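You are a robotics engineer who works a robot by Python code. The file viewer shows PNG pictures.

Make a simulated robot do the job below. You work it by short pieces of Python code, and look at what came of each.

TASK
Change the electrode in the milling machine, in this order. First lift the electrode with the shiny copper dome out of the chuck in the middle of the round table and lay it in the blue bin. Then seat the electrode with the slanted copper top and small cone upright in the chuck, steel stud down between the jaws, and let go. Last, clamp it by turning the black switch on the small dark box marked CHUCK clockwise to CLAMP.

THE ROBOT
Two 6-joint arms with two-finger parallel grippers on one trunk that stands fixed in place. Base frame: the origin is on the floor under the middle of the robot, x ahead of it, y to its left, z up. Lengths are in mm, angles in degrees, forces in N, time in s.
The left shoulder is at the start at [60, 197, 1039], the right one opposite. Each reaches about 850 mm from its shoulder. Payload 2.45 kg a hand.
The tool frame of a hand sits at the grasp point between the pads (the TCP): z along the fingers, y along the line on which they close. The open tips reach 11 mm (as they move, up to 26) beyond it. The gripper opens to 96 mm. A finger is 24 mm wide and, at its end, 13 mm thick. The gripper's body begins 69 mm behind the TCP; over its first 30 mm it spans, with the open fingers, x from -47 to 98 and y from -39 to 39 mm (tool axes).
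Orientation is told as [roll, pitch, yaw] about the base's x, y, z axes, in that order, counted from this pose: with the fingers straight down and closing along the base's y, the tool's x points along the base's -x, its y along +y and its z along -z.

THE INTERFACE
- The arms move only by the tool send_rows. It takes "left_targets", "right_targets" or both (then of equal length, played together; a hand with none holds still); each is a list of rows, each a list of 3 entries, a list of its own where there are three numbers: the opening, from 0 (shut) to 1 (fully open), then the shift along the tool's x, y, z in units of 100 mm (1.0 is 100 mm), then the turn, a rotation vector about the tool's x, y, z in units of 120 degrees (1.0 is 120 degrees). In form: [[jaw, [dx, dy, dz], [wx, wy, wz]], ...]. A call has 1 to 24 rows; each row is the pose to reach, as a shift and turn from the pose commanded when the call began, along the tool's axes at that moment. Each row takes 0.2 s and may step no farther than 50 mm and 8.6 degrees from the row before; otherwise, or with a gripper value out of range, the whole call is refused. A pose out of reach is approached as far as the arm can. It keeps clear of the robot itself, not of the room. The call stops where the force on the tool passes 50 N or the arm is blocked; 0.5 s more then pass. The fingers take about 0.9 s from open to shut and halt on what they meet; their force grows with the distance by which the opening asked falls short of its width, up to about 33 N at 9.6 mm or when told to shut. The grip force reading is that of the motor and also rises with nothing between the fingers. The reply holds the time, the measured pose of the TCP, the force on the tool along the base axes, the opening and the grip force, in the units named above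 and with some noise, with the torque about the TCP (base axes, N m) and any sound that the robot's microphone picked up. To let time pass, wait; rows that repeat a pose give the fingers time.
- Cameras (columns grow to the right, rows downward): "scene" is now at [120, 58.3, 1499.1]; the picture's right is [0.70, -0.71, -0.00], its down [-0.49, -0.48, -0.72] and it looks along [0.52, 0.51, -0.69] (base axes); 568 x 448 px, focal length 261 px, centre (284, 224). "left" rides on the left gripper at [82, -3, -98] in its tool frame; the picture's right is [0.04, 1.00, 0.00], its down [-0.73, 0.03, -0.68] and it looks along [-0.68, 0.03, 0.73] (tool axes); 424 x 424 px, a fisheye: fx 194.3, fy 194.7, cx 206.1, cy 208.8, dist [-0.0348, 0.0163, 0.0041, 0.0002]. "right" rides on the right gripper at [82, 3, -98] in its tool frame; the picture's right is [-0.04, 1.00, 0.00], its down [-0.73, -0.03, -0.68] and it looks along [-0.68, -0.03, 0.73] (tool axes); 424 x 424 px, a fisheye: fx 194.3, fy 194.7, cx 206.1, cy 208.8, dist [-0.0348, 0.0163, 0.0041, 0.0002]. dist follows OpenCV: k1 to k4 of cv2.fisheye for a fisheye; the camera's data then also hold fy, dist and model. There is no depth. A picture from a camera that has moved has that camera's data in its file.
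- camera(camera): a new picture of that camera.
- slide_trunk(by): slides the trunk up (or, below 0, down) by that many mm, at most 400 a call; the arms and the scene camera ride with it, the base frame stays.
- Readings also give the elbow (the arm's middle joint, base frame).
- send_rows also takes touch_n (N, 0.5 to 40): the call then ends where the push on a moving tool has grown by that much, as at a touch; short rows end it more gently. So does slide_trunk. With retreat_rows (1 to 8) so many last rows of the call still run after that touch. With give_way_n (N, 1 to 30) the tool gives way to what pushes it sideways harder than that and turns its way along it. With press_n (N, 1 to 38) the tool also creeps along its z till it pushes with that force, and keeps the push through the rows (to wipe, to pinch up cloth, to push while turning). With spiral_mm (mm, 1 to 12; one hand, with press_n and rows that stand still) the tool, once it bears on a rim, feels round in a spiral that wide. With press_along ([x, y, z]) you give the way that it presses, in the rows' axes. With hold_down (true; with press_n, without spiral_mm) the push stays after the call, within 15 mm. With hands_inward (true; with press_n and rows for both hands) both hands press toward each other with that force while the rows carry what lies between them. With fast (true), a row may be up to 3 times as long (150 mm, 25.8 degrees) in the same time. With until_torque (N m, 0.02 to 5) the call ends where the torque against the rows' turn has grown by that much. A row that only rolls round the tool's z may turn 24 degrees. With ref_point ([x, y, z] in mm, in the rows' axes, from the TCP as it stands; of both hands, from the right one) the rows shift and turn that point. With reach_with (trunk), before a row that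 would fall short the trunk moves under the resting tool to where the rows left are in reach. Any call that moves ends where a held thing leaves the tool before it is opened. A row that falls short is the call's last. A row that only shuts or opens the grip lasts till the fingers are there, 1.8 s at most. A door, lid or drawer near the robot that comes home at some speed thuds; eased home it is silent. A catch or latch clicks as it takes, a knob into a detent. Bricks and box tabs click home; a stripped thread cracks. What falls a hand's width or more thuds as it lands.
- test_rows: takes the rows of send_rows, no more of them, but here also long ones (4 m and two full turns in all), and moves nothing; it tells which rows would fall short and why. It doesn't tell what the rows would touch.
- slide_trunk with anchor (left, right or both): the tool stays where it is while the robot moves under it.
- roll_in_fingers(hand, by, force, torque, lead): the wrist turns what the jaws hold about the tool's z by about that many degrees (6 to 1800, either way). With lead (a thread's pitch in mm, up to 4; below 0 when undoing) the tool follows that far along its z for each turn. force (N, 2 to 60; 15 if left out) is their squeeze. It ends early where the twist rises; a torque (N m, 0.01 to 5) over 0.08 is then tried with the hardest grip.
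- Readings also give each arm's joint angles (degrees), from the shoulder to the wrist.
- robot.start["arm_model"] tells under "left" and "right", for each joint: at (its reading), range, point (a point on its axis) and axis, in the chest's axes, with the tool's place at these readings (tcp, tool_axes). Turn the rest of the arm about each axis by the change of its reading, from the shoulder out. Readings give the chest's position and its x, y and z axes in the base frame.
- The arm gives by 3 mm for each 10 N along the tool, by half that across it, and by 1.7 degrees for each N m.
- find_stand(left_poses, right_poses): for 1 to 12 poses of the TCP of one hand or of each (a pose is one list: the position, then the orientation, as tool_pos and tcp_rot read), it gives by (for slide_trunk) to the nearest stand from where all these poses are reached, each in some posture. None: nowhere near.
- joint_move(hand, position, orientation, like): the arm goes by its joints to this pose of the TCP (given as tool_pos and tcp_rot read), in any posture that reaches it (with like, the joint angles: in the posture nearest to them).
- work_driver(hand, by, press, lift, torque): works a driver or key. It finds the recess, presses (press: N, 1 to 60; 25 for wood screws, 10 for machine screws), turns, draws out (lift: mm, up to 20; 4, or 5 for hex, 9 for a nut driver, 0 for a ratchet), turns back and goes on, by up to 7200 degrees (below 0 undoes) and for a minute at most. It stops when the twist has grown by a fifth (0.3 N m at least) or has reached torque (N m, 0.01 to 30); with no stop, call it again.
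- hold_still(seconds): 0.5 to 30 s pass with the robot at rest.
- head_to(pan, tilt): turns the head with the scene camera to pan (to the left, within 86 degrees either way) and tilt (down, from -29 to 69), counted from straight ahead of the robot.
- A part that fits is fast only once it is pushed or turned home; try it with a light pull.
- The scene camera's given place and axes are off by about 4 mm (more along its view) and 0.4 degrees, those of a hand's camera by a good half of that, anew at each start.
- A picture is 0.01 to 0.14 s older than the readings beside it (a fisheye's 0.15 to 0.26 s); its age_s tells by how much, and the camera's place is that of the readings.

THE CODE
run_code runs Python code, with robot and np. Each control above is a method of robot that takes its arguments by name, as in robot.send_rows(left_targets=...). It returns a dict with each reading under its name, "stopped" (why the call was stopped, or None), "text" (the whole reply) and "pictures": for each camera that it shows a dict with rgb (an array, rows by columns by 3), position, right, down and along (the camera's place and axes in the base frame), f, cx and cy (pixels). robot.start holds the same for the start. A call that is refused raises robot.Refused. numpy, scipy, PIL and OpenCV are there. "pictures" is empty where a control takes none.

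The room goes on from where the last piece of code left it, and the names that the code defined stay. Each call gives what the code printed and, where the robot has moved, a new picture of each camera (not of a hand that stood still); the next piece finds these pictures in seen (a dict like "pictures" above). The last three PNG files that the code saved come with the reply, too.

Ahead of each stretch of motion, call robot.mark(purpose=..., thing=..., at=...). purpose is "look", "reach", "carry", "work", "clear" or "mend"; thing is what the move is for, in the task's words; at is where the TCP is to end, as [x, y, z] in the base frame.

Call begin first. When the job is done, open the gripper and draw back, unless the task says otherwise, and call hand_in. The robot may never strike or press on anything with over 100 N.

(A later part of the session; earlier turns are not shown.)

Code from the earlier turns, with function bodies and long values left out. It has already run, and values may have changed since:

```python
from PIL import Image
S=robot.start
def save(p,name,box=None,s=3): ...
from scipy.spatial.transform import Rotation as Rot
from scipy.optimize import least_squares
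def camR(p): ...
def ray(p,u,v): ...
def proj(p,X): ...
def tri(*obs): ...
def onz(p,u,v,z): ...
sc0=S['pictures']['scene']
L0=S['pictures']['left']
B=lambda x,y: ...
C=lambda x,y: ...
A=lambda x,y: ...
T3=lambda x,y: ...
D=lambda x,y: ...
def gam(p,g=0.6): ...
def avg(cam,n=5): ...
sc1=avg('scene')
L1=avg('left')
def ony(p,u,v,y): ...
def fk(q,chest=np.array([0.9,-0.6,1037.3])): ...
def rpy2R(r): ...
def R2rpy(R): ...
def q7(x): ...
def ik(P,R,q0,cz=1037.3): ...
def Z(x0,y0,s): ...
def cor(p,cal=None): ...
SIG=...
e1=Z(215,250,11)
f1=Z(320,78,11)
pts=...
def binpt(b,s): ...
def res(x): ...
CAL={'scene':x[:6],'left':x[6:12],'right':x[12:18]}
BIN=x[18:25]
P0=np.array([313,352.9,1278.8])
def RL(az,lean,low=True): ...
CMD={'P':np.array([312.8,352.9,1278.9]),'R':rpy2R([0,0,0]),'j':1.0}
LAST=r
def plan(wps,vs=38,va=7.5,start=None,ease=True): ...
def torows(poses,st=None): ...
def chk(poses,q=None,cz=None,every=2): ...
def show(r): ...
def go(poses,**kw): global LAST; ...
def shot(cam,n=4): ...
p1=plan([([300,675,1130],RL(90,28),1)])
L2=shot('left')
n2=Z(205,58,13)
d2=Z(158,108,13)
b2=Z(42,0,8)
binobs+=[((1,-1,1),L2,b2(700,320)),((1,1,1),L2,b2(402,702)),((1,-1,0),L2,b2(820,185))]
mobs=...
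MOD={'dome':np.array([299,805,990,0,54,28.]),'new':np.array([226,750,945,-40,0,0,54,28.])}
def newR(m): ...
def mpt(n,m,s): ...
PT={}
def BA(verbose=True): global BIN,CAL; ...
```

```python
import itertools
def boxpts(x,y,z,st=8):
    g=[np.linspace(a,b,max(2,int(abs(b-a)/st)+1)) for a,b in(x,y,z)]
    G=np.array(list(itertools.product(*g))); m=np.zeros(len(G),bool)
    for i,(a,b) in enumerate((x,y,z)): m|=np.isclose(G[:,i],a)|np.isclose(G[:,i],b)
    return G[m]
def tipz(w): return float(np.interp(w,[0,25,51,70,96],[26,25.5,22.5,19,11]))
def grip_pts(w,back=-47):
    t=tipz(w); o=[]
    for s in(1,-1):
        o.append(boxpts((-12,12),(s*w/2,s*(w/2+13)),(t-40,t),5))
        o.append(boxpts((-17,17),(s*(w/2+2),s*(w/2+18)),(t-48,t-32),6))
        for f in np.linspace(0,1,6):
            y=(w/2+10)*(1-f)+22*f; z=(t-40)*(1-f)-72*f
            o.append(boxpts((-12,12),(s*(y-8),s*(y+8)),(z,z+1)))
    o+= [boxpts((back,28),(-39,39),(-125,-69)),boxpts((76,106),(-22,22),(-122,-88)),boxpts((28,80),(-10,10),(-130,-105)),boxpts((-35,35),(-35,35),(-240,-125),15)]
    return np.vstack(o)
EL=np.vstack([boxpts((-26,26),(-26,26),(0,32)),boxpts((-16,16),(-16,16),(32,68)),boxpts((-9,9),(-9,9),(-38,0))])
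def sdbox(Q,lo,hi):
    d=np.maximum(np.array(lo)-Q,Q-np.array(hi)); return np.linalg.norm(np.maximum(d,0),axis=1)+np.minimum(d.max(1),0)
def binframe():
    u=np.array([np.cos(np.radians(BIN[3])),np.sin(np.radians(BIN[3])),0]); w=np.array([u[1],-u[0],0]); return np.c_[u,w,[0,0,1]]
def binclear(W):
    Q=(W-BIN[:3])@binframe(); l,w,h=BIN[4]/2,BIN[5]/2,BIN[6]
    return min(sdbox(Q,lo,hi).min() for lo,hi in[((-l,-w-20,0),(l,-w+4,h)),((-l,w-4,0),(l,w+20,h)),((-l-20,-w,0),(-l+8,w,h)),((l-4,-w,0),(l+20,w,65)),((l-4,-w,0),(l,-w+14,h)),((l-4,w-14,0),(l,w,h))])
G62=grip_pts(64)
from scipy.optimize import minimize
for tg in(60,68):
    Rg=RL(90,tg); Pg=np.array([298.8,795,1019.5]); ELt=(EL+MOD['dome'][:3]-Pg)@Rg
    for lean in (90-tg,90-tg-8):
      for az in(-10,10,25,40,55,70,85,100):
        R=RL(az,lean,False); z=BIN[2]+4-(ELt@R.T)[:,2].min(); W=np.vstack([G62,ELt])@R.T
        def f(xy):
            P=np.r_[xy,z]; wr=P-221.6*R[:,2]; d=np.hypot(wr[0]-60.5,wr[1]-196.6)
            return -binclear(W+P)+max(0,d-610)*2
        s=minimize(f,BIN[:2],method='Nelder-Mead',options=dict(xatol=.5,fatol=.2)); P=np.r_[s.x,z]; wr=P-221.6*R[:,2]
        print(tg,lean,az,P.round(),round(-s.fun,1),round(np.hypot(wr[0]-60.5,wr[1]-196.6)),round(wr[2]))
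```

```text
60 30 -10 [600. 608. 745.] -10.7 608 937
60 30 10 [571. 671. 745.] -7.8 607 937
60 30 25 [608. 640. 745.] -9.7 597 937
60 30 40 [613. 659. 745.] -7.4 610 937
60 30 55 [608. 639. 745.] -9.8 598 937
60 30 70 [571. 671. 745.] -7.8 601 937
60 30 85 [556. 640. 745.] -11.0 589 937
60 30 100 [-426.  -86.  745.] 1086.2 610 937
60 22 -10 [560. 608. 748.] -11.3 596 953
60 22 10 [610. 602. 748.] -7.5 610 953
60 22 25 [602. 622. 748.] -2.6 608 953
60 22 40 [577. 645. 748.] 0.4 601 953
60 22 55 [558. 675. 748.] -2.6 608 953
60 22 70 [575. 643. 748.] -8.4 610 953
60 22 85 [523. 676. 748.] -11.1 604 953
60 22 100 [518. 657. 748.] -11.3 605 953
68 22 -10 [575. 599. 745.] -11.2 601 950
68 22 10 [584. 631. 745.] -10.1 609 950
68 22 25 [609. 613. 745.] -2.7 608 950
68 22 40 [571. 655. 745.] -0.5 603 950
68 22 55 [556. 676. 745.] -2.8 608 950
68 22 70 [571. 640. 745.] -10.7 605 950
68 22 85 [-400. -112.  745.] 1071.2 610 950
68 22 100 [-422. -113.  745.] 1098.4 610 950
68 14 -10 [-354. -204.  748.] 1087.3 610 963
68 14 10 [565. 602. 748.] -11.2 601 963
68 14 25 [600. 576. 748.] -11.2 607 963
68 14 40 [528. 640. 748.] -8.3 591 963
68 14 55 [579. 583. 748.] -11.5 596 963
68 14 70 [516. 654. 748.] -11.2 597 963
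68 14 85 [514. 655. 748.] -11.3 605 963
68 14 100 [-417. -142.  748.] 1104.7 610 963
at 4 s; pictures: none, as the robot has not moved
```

```python
def Rbin(az,lean,rho):
    R=RL(az,lean,False); a=np.radians(az); ax=np.array([np.cos(a),np.sin(a),0])
    return Rot.from_rotvec(-ax*np.radians(rho)).as_matrix()@R
print(Rbin(130,0,18)[:,2])
def bestxy(R,ELt,G,dmax=612):
    z=BIN[2]+4-(ELt@R.T)[:,2].min(); W=np.vstack([G,ELt])@R.T; W=W[W[:,2]+z<BIN[2]+BIN[6]+30]; F=binframe(); best=(-99,None,0)
    for u in range(-40,61,10):
        for w in range(-16,30,2):
            P=BIN[:3]+F@[u,w,0]; P[2]=z; wr=P-221.6*R[:,2]; d=np.hypot(wr[0]-60.5,wr[1]-196.6)
            if d>dmax: continue
            c=binclear(W+P)-d*1e-3+.6
            if c>best[0]: best=(c,P,d,u,w,wr[2])
    return best,z+(G@R.T)[:,2].min()-BIN[2]-4
for tg in(60,):
    Rg=RL(90,tg); Pg=np.array([298.8,795,1019.5]); ELt=(EL+MOD['dome'][:3]-Pg)@Rg; com=(MOD['dome'][:3]+[0,0,25]-Pg)@Rg
    for az in(130,120,110):
      for lean in (30,22):
        for rho in(12,17,22):
            R=Rbin(az,lean,rho); b,fl=bestxy(R,ELt,G62)
            if b[1] is not None: print(tg,az,lean,rho,b[1].round(),'clr',round(b[0],1),np.round(b[2:]),'finger floor',round(fl,1),'drop',round(b[1][2]+(R@com)[2]-BIN[2]-4-26,1))
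```

```text
[ 0.24  0.2  -0.95]
60 130 30 17 [530. 670. 751.] clr -2.6 [610.  50. -12. 934.] finger floor 3.7 drop 6.5
60 130 30 22 [549. 673. 752.] clr 4.2 [611.  40.   4. 930.] finger floor 1.9 drop 7.8
60 130 22 17 [541. 666. 754.] clr 3.2 [611.  40.  -6. 950.] finger floor 6.9 drop 9.6
60 130 22 22 [560. 669. 755.] clr 10.8 [611.  30.  10. 945.] finger floor 5.0 drop 10.8
60 120 30 12 [533. 673. 749.] clr -6.0 [611.  50.  -8. 937.] finger floor 5.6 drop 4.8
60 120 30 17 [552. 675. 751.] clr 0.5 [612.  40.   8. 934.] finger floor 3.7 drop 6.5
60 120 30 22 [560. 682. 752.] clr 3.7 [606.  40.  18. 930.] finger floor 1.9 drop 7.8
60 120 22 12 [533. 673. 752.] clr -3.8 [612.  50.  -8. 953.] finger floor 8.8 drop 8.0
60 120 22 17 [552. 675. 754.] clr 4.1 [611.  40.   8. 950.] finger floor 6.9 drop 9.6
60 120 22 22 [560. 682. 755.] clr 3.8 [604.  40.  18. 945.] finger floor 5.0 drop 10.8
60 110 30 12 [547. 684. 749.] clr -3.5 [611.  50.  10. 937.] finger floor 5.6 drop 4.8
60 110 30 17 [556. 692. 751.] clr -1.2 [608.  50.  22. 934.] finger floor 3.7 drop 6.5
60 110 30 22 [558. 693. 752.] clr -3.6 [595.  50.  24. 930.] finger floor 1.9 drop 7.8
60 110 22 12 [542. 680. 752.] clr -3.1 [612.  50.   4. 953.] finger floor 8.8 drop 8.0
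60 110 22 17 [560. 682. 754.] clr 2.6 [609.  40.  18. 950.] finger floor 6.9 drop 9.6
60 110 22 22 [561. 683. 755.] clr -0.8 [595.  40.  20. 945.] finger floor 5.0 drop 10.8
at 4 s; pictures: none, as the robot has not moved
```

```python
robot.mark(purpose="reach",thing="electrode with the shiny copper dome",at=[299,795,1019])
CMD.update(P=np.array(LAST['left_tool_pos']),R=rpy2R(LAST['left_tcp_rot']))
p2=plan([([298.8,743,1050],RL(90.3,61),.9)])
chk(p2)
r=go(p2)
L3=shot('left'); sc3=shot('scene')
save(gam(L3,.7),'a.png',None,2.5)
save(gam(L3,.7),'b.png',(135,70,275,210),7.5)
save(gam(sc3,.7),'c.png',(200,200,340,340),7)
```

```text
0 [ 299.  683. 1121.] [ 47.   6.  81. -39.  58.  54.] 0.0 elb [ 107.  356. 1332.]
2 [ 299.  710. 1089.] [ 48.   6.  93. -62.  43.  76.] 0.0 elb [ 107.  358. 1331.]
4 [ 299.  736. 1058.] [ 50.  10. 102. -97.  40. 110.] 0.0 elb [ 121.  375. 1318.]
5 [ 299.  743. 1050.] [  51.   12.  103. -106.   41.  118.] 0.0 elb [ 126.  381. 1313.]
{'stopped': None, 't': 6.7, 'left_tool_pos': [299.0, 740.4, 1052.1], 'left_tcp_rot': [-0.2, -60.8, 90.5], 'left_wrist_force': [0.1, 0.2, -1.1], 'left_wrist_torque': [0.05, 0.01, -0.02], 'left_gripper_width': 86.6, 'left_finger_force': 0.0, 'left_joint angles': [50.3, 11.0, 0.0, 103.5, -105.1, 40.9, 117.4], 'left_elbow': [121.8, 381.1, 1317.1], 'chest position': [0.9, -0.6, 1037.3]}
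  > left joints allow a turn about the tool's z of: [290.0, -50.0]
err [ 0.2 -2.6  2.1] [-0.2  -0.1   0.03]
at 7 s; pictures: scene, left, a.png, b.png, c.png
```

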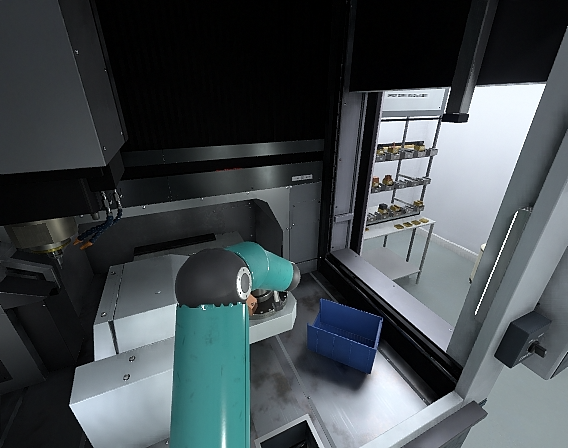

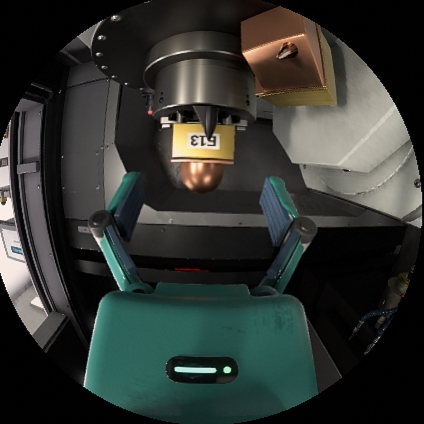

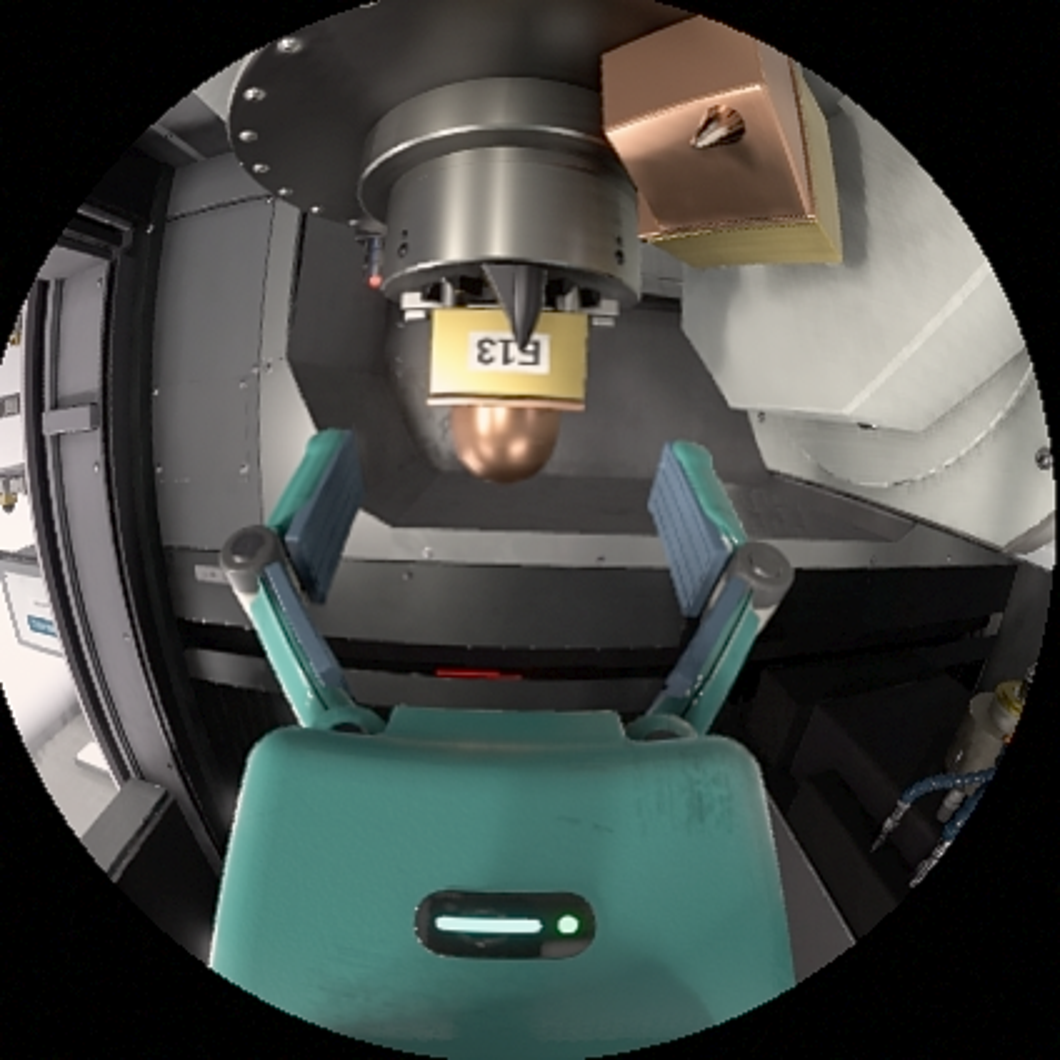

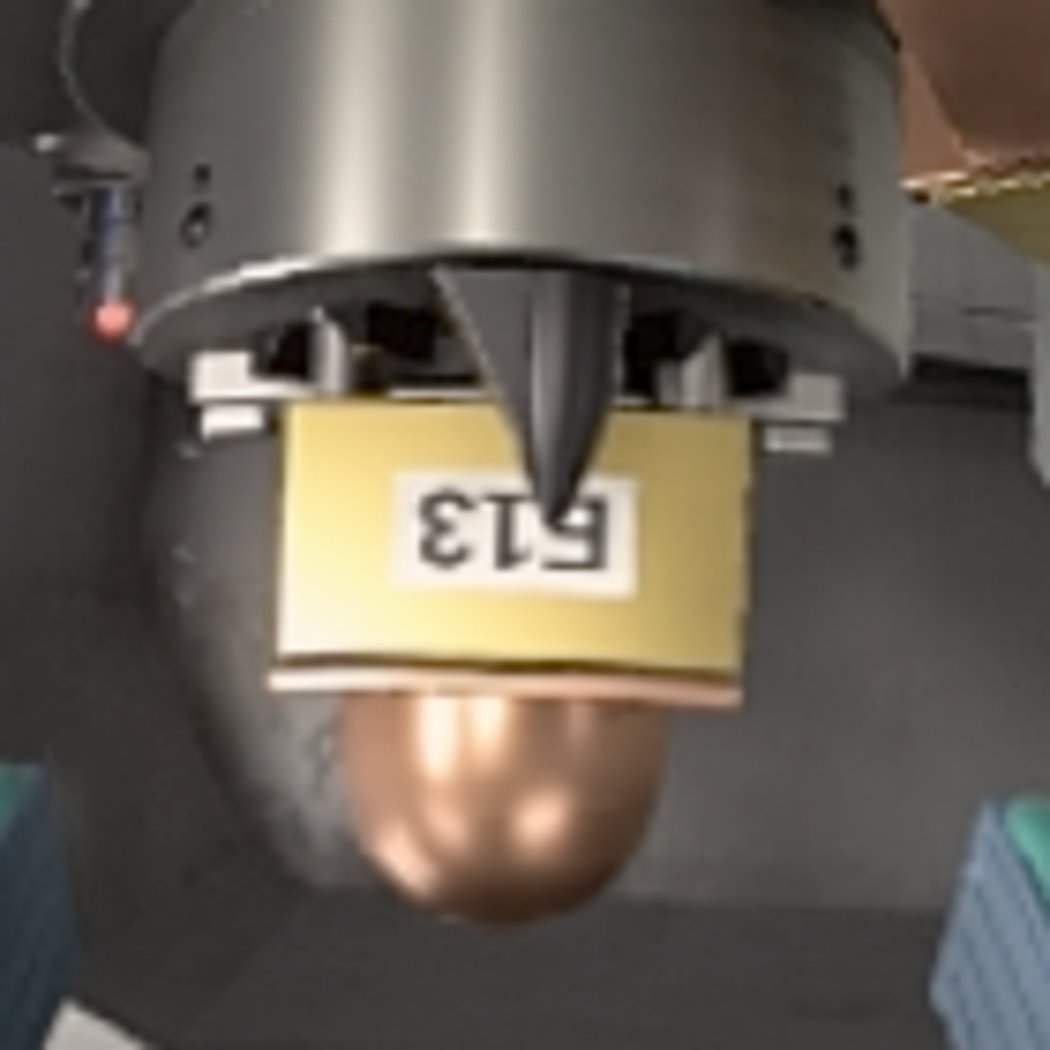

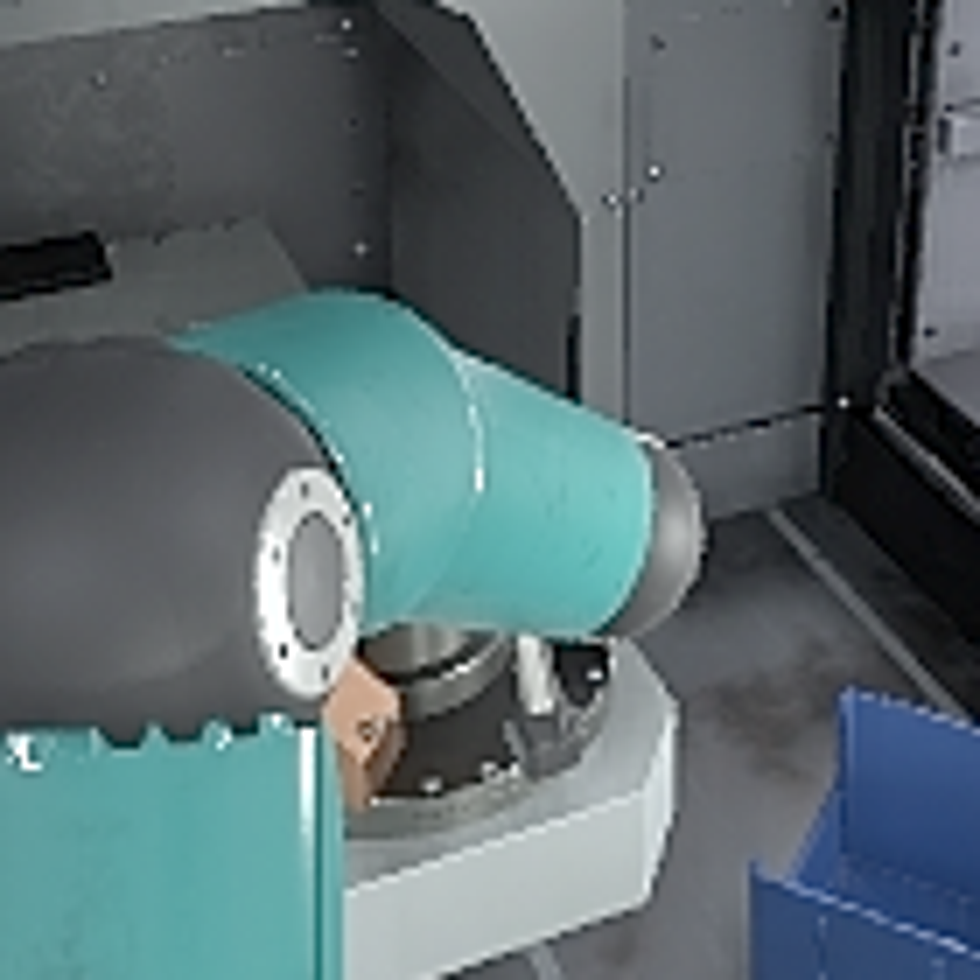

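```python
def applyrow(st,row):
    return dict(P=st['P']+st['R']@np.array(row[1])*100,R=st['R']@Rot.from_rotvec(np.radians(np.array(row[2])*120)).as_matrix(),j=row[0])
row=torows(p2,dict(P=L2['P'],R=L2['R']))[-1]
CMD.update(applyrow(dict(P=p1[-1][0],R=p1[-1][1]),row)); print(CMD['P'],R2rpy(CMD['R']))
rr=robot.camera(camera='left'); print(rr['text'])
d3=Z(135,70,7.5)
mobs+=[('dome',(1,-1,0),L3,d3(286,403),.4),('dome',(-1,-1,0),L3,d3(752,418),.4),('dome',(1,-1,1),L3,d3(277,655),.4),('dome',(-1,-1,1),L3,d3(742,670),.4)]
pts['red'].append((L3,d3(111,319)));pts['label'].append((L3,d3(515,534)))
save(gam(L3,.7),'a.png',(228,0,348,120),9)
```

```text
[ 299.18  741.44 1051.42] [  0.37 -61.1   89.87]
taken
at 7 s; pictures: a.png
```

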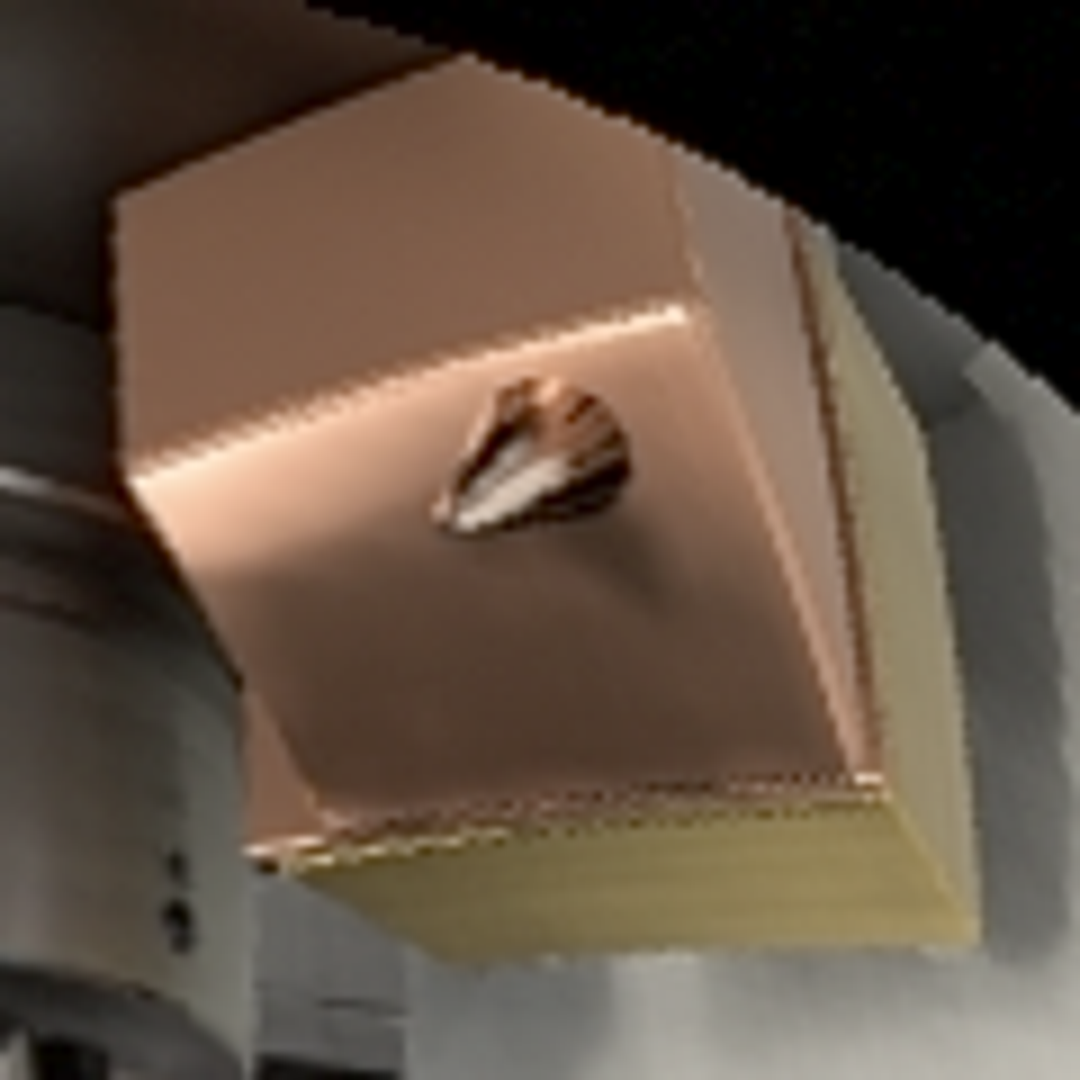

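```python
n3=Z(228,0,9)
mobs+=[('new',(1,1,0),L3,n3(980,945),.5),('new',(1,-1,0),L3,n3(452,968),.8),('new',(-1,1,0),L3,n3(926,432),.6),('new',(1,1,1),L3,n3(893,803),.6),('new',(1,-1,1),L3,n3(275,868),.7)]
pts['cu1'].append((L3,n3(700,308)));pts['cu2'].append((L3,n3(122,482)))
pts['cu4']=[(L3,n3(113,197)),(L2,n2(195,355))]
pts['conetip']=[(L3,n3(440,520)),(L2,n2(362,378))]
pts['spike']=[(L3,d3(552,528)),(L2,d2(640,437))]
pts['h1']=[(L3,d3(196,224)),(L2,d2(302,212))];pts['h2']=[(L3,d3(846,245)),(L2,d2(908,225))]
BA()
print(L3['position'],L3['P']+L3['R']@[82,-3,-98], L3['R'].T@(L3['position']-L3['P']),L2['R'].T@(L2['position']-L2['P']))
Rg=RL(90.3,61);Pg=MOD['dome'][:3]+[0,-7,24]
W=grip_pts(70)@Rg.T+Pg
Q=(W-MOD['new'][:3])@newR(MOD['new']); print(sdbox(Q,(-26,-26,0),(26,26,70)).min(),W[:,2].min())
for n,uv in [('jaw top',(232,435)),('jaw out',(192,395)),('dome top',(505,925))]: print(n,ony(cor(L3),*d3(*uv),MOD['dome'][1]))
```

```text
[[-1.89  0.77  7.19 -0.07 -0.45  0.1 ]
 [ 1.46 -2.34 -0.04 -0.25  0.07  0.07]
 [-0.35  0.33  0.82 -0.11 -0.31  0.03]] 
bin [570.39 637.8  707.29 129.85 231.5  150.33 115.58] {'dome': array([298.46, 800.27, 994.48,   0.26,  50.76,  28.26]), 'new': array([222.32, 747.5 , 950.15, -39.13,  -0.58,  -0.6 ,  50.77,  28.2 ])} 0.6785396164275319
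red [378.4  896.6  950.89]
label [ 298.4   774.5  1009.05]
b1 [282.4  699.17 922.81]
b2 [309.47 698.74 921.89]
cr [186.87 680.62 895.6 ]
cr2 [382.07 679.65 826.34]
bx1 [ 772.16  262.62 1049.22]
bx2 [764.25 260.11 940.66]
cu1 [250.92 692.06 954.46]
cu2 [278.33 722.66 956.15]
cu3 [250.45 693.57 924.78]
cu4 [277.56 727.41 923.38]
conetip [266.9  695.45 973.13]
spike [ 294.8   763.28 1009.57]
h1 [332.86 764.28 976.32]
h2 [265.54 762.99 976.55]
[(('cr2', 'right'), array([ 0.65, -3.97]))]
[ 300.8  616.3 1029. ] [ 302.75  614.87 1028.34] [ 80.71  -1.06 -97.07] [ 80.73  -0.93 -98.41]
20.974359747020884 968.4353618428861
jaw top [334.65 800.27 993.5 ]
jaw out [340.16 800.27 987.96]
dome top [ 297.97  800.27 1055.93]
at 7 s; pictures: none, as the robot has not moved
```

```python
def two(p,b1,b2,name,s=7,g=.7):
    a=gam(p,g)['rgb']; im=np.hstack([a[b1[1]:b1[3],b1[0]:b1[2]],a[b2[1]:b2[3],b2[0]:b2[2]]])
    Image.fromarray(im).resize((im.shape[1]*s,im.shape[0]*s),Image.BICUBIC).save(name)
two(L3,(80,165,170,305),(240,165,330,305),'a.png',8)
two(L2,(70,165,160,305),(240,165,330,305),'b.png',8)
```

```text
at 7 s; pictures: a.png, b.png
```

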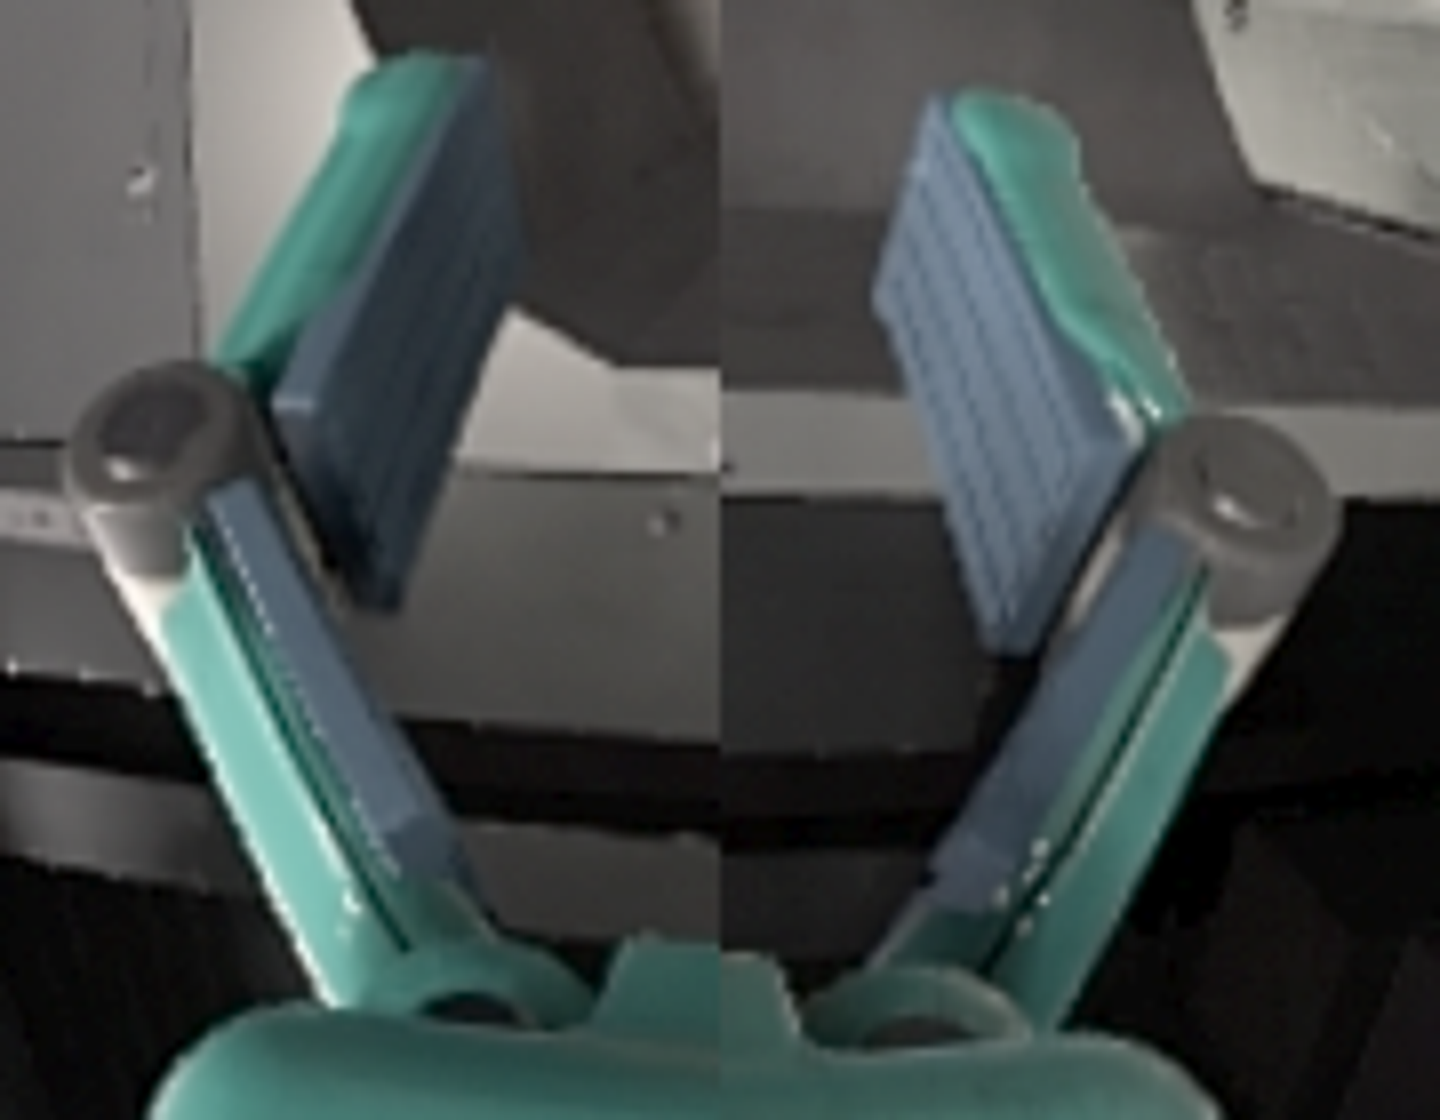

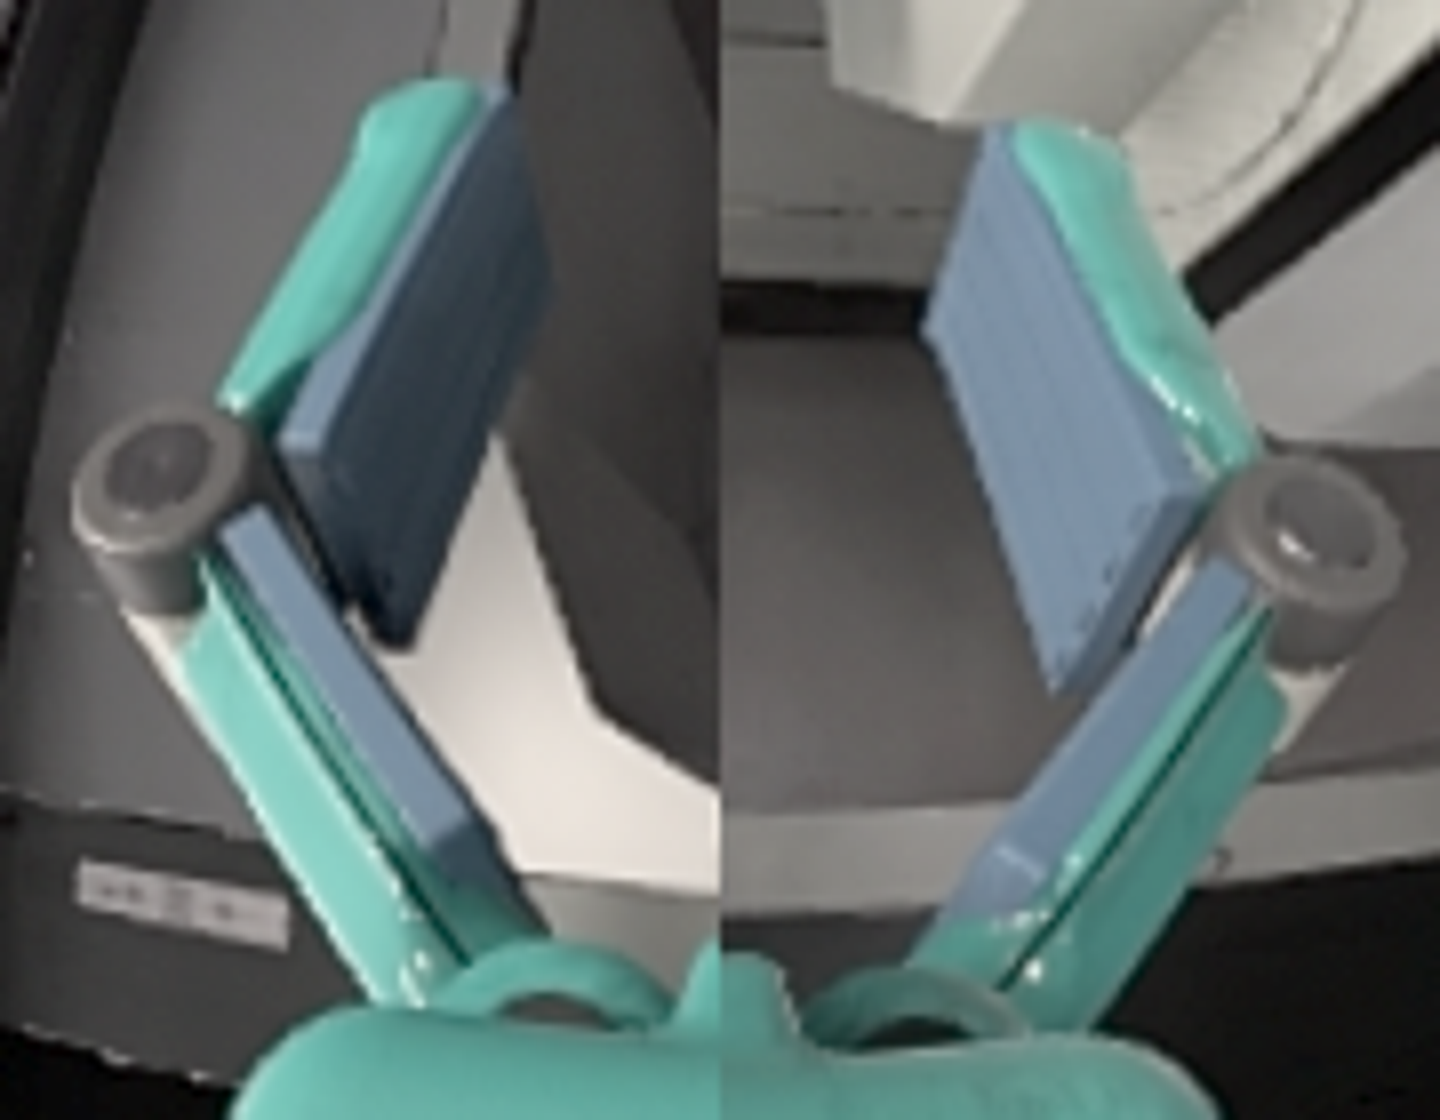

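```python
def toolray(p,uv):
    o,d=ray(cor(p),*uv); return p['R'].T@(o-p['P']),p['R'].T@d
def sym(p,uv1,uv2,w=None,x=None):
    o,d1=toolray(p,uv1);o,d2=toolray(p,uv2)
    a=d1/np.hypot(d1[0],d1[2]);b=d2/np.hypot(d2[0],d2[2])
    k=w/(b[1]-a[1]) if w else (x-o[0])/((a[0]+b[0])/2)
    return o+k*a,o+k*b,o+k*(a+b)/2
za=Z(70,165,8);zb=Z(150,165,8);zc=Z(80,165,8)
SYM=[(L2,za(505,85),zb(990,125),96),(L2,za(555,290),zb(922,332),96),(L2,za(322,448),zb(1168,492),96),(L2,za(413,650),zb(1052,692),96),(L3,zc(490,58),zb(930,97),86.6),(L3,zc(310,405),zb(1095,445),86.6),(L3,zc(400,612),zb(990,652),86.6)]
for p,u1,u2,w in SYM: print(*sym(p,u1,u2,w))
print(*sym(L2,za(157,466),zb(1322,521),x=17))
print(*sym(L2,A(393,710),A(619,713),x=14))
```

```text
[ 13.   -46.77   8.98] [12.5  49.23  8.65] [12.75  1.23  8.81]
[-11.15 -47.    10.28] [-12.15  49.     9.4 ] [-11.65   1.     9.84]
[ 14.62 -46.34 -34.92] [ 14.4   49.66 -35.16] [ 14.51   1.66 -35.04]
[ -7.99 -46.85 -34.27] [ -8.42  49.15 -34.89] [ -8.2    1.15 -34.58]
[ 13.28 -42.09  14.5 ] [12.64 44.51 14.09] [12.96  1.21 14.29]
[ 15.9  -42.1  -30.47] [ 15.76  44.5  -30.61] [ 15.83   1.2  -30.54]
[ -7.24 -42.16 -29.16] [ -7.7   44.44 -29.78] [ -7.47   1.14 -29.47]
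[ 17.16 -56.34 -39.6 ] [ 16.84  58.99 -39.97] [ 17.     1.32 -39.79]
[ 13.95 -15.91 -66.16] [ 14.05  19.   -65.92] [ 14.     1.54 -66.04]
at 7 s; pictures: none, as the robot has not moved
```

```python
def intool(p):
    q=dict(p); q['position']=p['R'].T@(p['position']-p['P'])
    for k in('right','down','along'): q[k]=p['R'].T@p[k]
    return q
L0['P']=np.array(S['left_tool_pos']);L0['R']=rpy2R(S['left_tcp_rot']);L1['P']=P0;L1['R']=L0['R']
for p in(L0,L1,L2,L3):
    q=intool(p); print(q['position'],np.round(q['right'],4).tolist(),np.round(q['along'],4).tolist())
TC=intool(L1); TC['position']=(intool(L0)['position']+intool(L1)['position'])/2
print(robot.camera(camera='left').keys())
```

```text
[ 83.33  -1.82 -97.74] [0.0414, 0.9991, 0.0002] [-0.6774, 0.0279, 0.7351]
[ 83.23  -1.82 -97.64] [0.0414, 0.9991, 0.0002] [-0.6771, 0.0279, 0.7354]
[ 80.73  -0.93 -98.41] [0.0381, 0.9992, 0.001] [-0.6794, 0.0252, 0.7334]
[ 80.71  -1.06 -97.07] [0.0383, 0.9993, 0.0016] [-0.6776, 0.0249, 0.735]
dict_keys(['stopped', 'text', 'taken', 'pictures'])
at 7 s; pictures: none, as the robot has not moved
```

```python
LS=[L0,L1,L2,L3]
def fitbase():
    global BOFF,TC
    M0=camR(intool(L2))
    def f(x):
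        o=[(x[6:9]-[82,-3,-98])/.3,x[3:6]/.4]
        for p in LS:
            o.append((p['position']-x[:3]-p['P']-p['R']@x[6:9])/.25)
            o.append(np.degrees(Rot.from_matrix(Rot.from_rotvec(-np.radians(x[3:6])).as_matrix()@camR(p)@(p['R']@M0@Rot.from_rotvec(np.radians(x[9:])).as_matrix()).T).as_rotvec())/.05)
        return np.concatenate(o)
    s=least_squares(f,np.r_[np.zeros(6),82,-3,-98,0,0,0]); x=s.x; print(x,np.sqrt(np.mean(s.fun**2))); BOFF=x[:6]
    TC=dict(L2); TC['position']=x[6:9]; TC['right'],TC['down'],TC['along']=(M0@Rot.from_rotvec(np.radians(x[9:])).as_matrix()).T; TC['tool']=True
fitbase()
def cor(p,cal=None):
    c=(cal or CAL)[p['cam']]; M=camR(p); pos=np.array(p['position'])
    if p['cam']=='left' and not p.get('tool'):
        pos=pos-BOFF[:3]; M=Rot.from_rotvec(-np.radians(BOFF[3:])).as_matrix()@M
    M2=M@Rot.from_rotvec(np.radians(c[3:])).as_matrix()
    q=dict(p); q['position']=pos+M@c[:3]; q['right'],q['down'],q['along']=M2.T; return q
def symres(cal):
    t=cor(TC,cal); ms=[];out=[]
    for p,u1,u2,w in SYM:
        o,d1=ray(t,*u1);o,d2=ray(t,*u2);a=d1/np.hypot(d1[0],d1[2]);b=d2/np.hypot(d2[0],d2[2]);k=w/(b[1]-a[1]);m=o+k*(a+b)/2;ms.append(m)
        out+=[m[1]/.35,k*(a-b)[0]/.4]
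    out+=[(ms[0][0]+ms[1][0])/2/1.,(ms[0][2]+ms[1][2]-22)/2/1.5]
    return np.array(out),ms
def BA():
    global CAL,BIN
    names=list(pts)
    x0=np.r_[CAL['scene'],CAL['left'],CAL['right'],BIN,MOD['dome'],MOD['new'],np.concatenate([tri(*[(cor(p),*uv) for p,uv in pts[n]])[0] for n in names])]
    lab=[]
    def res(x,L=None):
        cal={'scene':x[:6],'left':x[6:12],'right':x[12:18]}; out=[cal[k]/SIG[k] for k in cal]+[symres(cal)[0]]; cc={}
        def c(p):
            if id(p) not in cc: cc[id(p)]=cor(p,cal)
            return cc[id(p)]
        md={'dome':x[25:31],'new':x[31:39]}
        out.append(np.array([(md['dome'][4]-md['new'][6])/.3,(md['dome'][5]-md['new'][7])/.5,md['new'][4]/3,md['new'][5]/3]))
        for s,p,uv in binobs:
            out.append((proj(c(p),binpt(x[18:25],s))[0]-uv)/.6)
            if L is not None: L.append((('bin',s,p['cam']),out[-1]))
        for n,s,p,uv,sg in mobs:
            out.append((proj(c(p),mpt(n,md[n],s))[0]-uv)/sg)
            if L is not None: L.append(((n,s,p['cam']),out[-1]))
        for i,n in enumerate(names):
            for p,uv in pts[n]:
                out.append((proj(c(p),x[39+3*i:42+3*i])[0]-uv)/.5)
                if L is not None: L.append(((n,p['cam']),out[-1]))
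        return np.concatenate(out)
    s=least_squares(res,x0,loss='soft_l1',max_nfev=20); x=s.x; res(x,lab)
    CAL={'scene':x[:6],'left':x[6:12],'right':x[12:18]}; BIN=x[18:25]; MOD['dome']=x[25:31];MOD['new']=x[31:39]
    print(x[:18].reshape(3,6),'\nbin',BIN,MOD,np.sqrt(np.mean(s.fun**2)))
    for i,n in enumerate(names): PT[n]=x[39+3*i:42+3*i]; print(n,PT[n],end='; ')
    print([(a,b) for a,b in lab if np.abs(b).max()>2.2])
pts['cr2']=[o for o in pts['cr2'] if o[0]['cam']!='right']
BA(); print(np.array(symres(CAL)[1]))
```

```text
[ -1.69   0.83   0.32   0.06   0.08  -0.    81.61  -2.71 -97.77   0.11
   0.05  -0.12] 1.0246788148578405
[[-0.85  0.24  6.45 -0.07 -0.38  0.09]
 [ 1.45 -1.26  0.47 -0.17  0.22 -0.01]
 [-0.18  0.58  1.71 -0.23 -0.48  0.13]] 
bin [574.12 638.62 704.53 129.95 232.34 151.15 116.16] {'dome': array([299.66, 799.12, 995.02,   0.7 ,  50.62,  28.2 ]), 'new': array([224.06, 746.31, 950.57, -39.02,  -0.35,  -0.6 ,  50.65,  28.14])} 0.6199859640520867
red [379.42 894.99 951.59]; label [ 299.78  773.34 1009.58]; b1 [284.1  698.53 922.84]; b2 [311.23 698.3  921.75]; cr [188.65 679.63 895.68]; cr2 [382.43 677.39 830.78]; bx1 [ 779.1   262.56 1046.52]; bx2 [771.09 259.98 937.11]; cu1 [252.61 691.23 954.89]; cu2 [280.03 721.58 956.84]; cu3 [252.23 692.63 925.16]; cu4 [279.33 726.37 924.02]; conetip [268.62 694.51 973.78]; spike [ 296.2   762.23 1010.09]; h1 [334.23 763.16 977.08]; h2 [267.1  761.88 977.03]; []
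[[ 12.84  -0.1    9.32]
 [-11.55  -0.21  10.43]
 [ 14.47   0.35 -34.53]
 [ -8.25  -0.05 -33.99]
 [ 12.83   0.05  13.29]
 [ 15.66   0.02 -31.54]
 [ -7.64   0.06 -30.45]]
at 7 s; pictures: none, as the robot has not moved
```

```python
Pg=np.array([299.8,792.5,1018.3]);Rg=RL(90.3,61)
robot.mark(purpose="reach",thing="electrode with the shiny copper dome",at=Pg.tolist())
p3=plan([(Pg,Rg,.72)],vs=16)
r=go(p3+[(Pg,Rg,.72),(Pg,Rg,0.)])
L4=shot('left')
save(gam(L4,.7),'a.png',None,2.5)
save(gam(L4,.7),'b.png',(125,100,285,260),7)
```

```text
{'stopped': None, 't': 9.3, 'left_tool_pos': [299.8, 793.0, 1018.8], 'left_tcp_rot': [0.0, -60.9, 90.0], 'left_wrist_force': [2.0, 1.2, 0.9], 'left_wrist_torque': [-0.14, 0.04, 0.05], 'left_gripper_width': 51.2, 'left_finger_force': 32.8, 'left_joint angles': [55.5, 19.6, 0.0, 94.0, -107.9, 36.0, 118.0], 'left_elbow': [143.3, 412.5, 1281.9], 'chest position': [1.2, -0.5, 1037.3]}
  > left joints allow a turn about the tool's z of: [290.0, -50.0]
err [0.  0.5 0.5] [-0.1 -0.  -0.3]
at 9 s; pictures: scene, left, a.png, b.png
```

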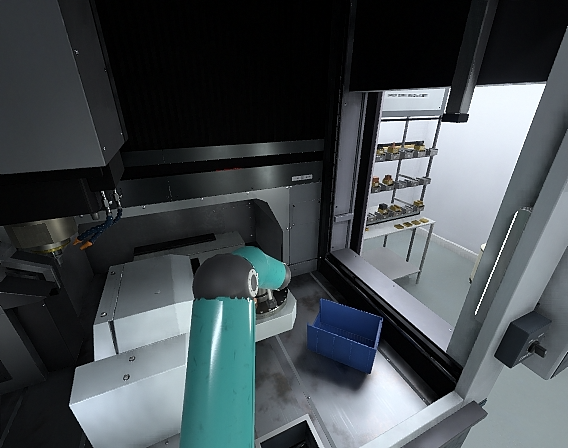

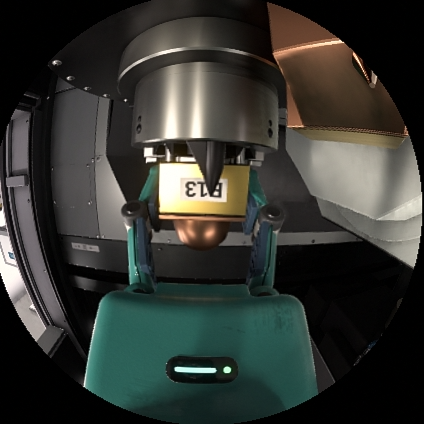

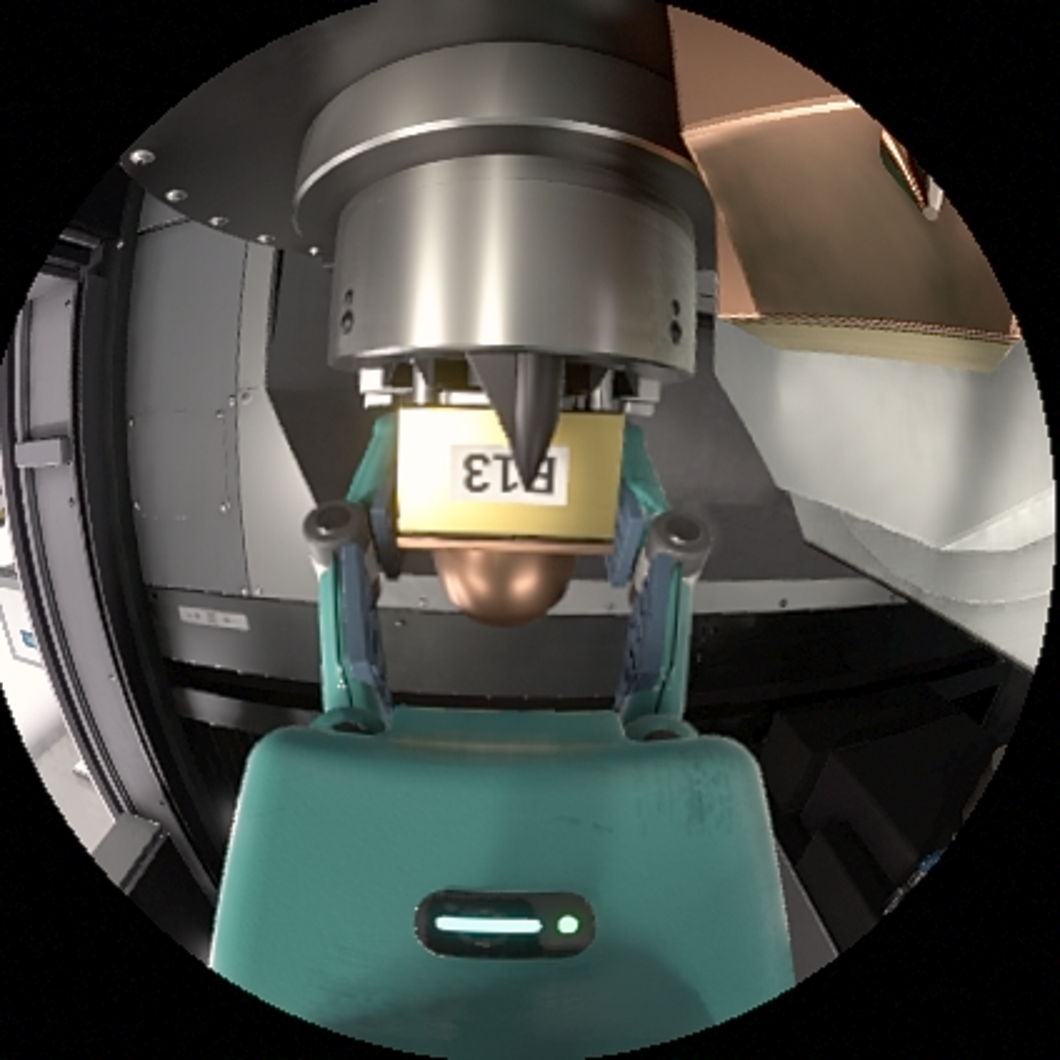

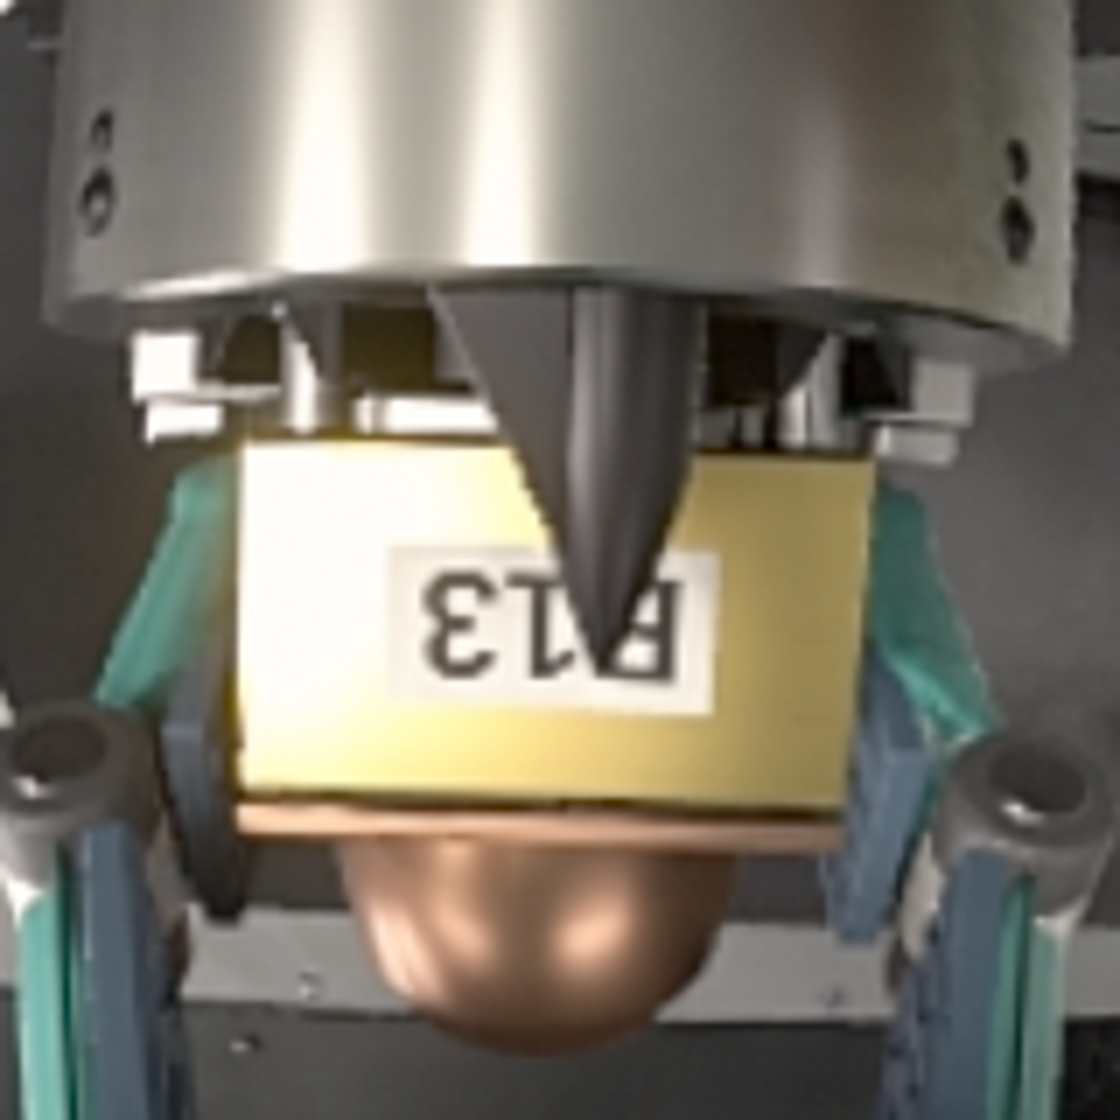

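```python
d4=Z(125,100,7)
mobs+=[('dome',(1,-1,0),L4,d4(243,445),.5),('dome',(-1,-1,0),L4,d4(875,463),.5),('dome',(1,-1,1),L4,d4(240,790),.5),('dome',(-1,-1,1),L4,d4(848,812),.5)]
pts['label'].append((L4,d4(552,631)));pts['spike'].append((L4,d4(602,676)));pts['h1'].append((L4,d4(97,202)));pts['h2'].append((L4,d4(1016,230)))
robot.mark(purpose="carry",thing="electrode with the shiny copper dome",at=[560,669,755])
r=go(plan([(Pg+[0,0,72],Rg,0)],vs=12),touch_n=24)
L5=shot('left')
save(gam(L5,.7),'a.png',None,2.5)
save(gam(L5,.6),'b.png',(125,20,285,180),7)
save(gam(L5,.7),'c.png',(125,100,285,260),7)
```

```text
{'stopped': None, 't': 13.0, 'left_tool_pos': [300.4, 793.8, 1089.0], 'left_tcp_rot': [-0.3, -60.8, 90.3], 'left_wrist_force': [-0.7, -0.2, -11.1], 'left_wrist_torque': [-0.07, -0.03, -0.01], 'left_gripper_width': 51.2, 'left_finger_force': 32.8, 'left_joint angles': [53.4, 13.9, 0.0, 88.6, -91.7, 36.1, 99.0], 'left_elbow': [128.0, 391.9, 1301.2], 'chest position': [1.1, 0.3, 1036.4]}
  > left joints allow a turn about the tool's z of: [270.0, -70.0]
err [ 0.6  1.3 -1.3] [-0.2  -0.15 -0.26]
at 13 s; pictures: scene, left, a.png, b.png, c.png
```

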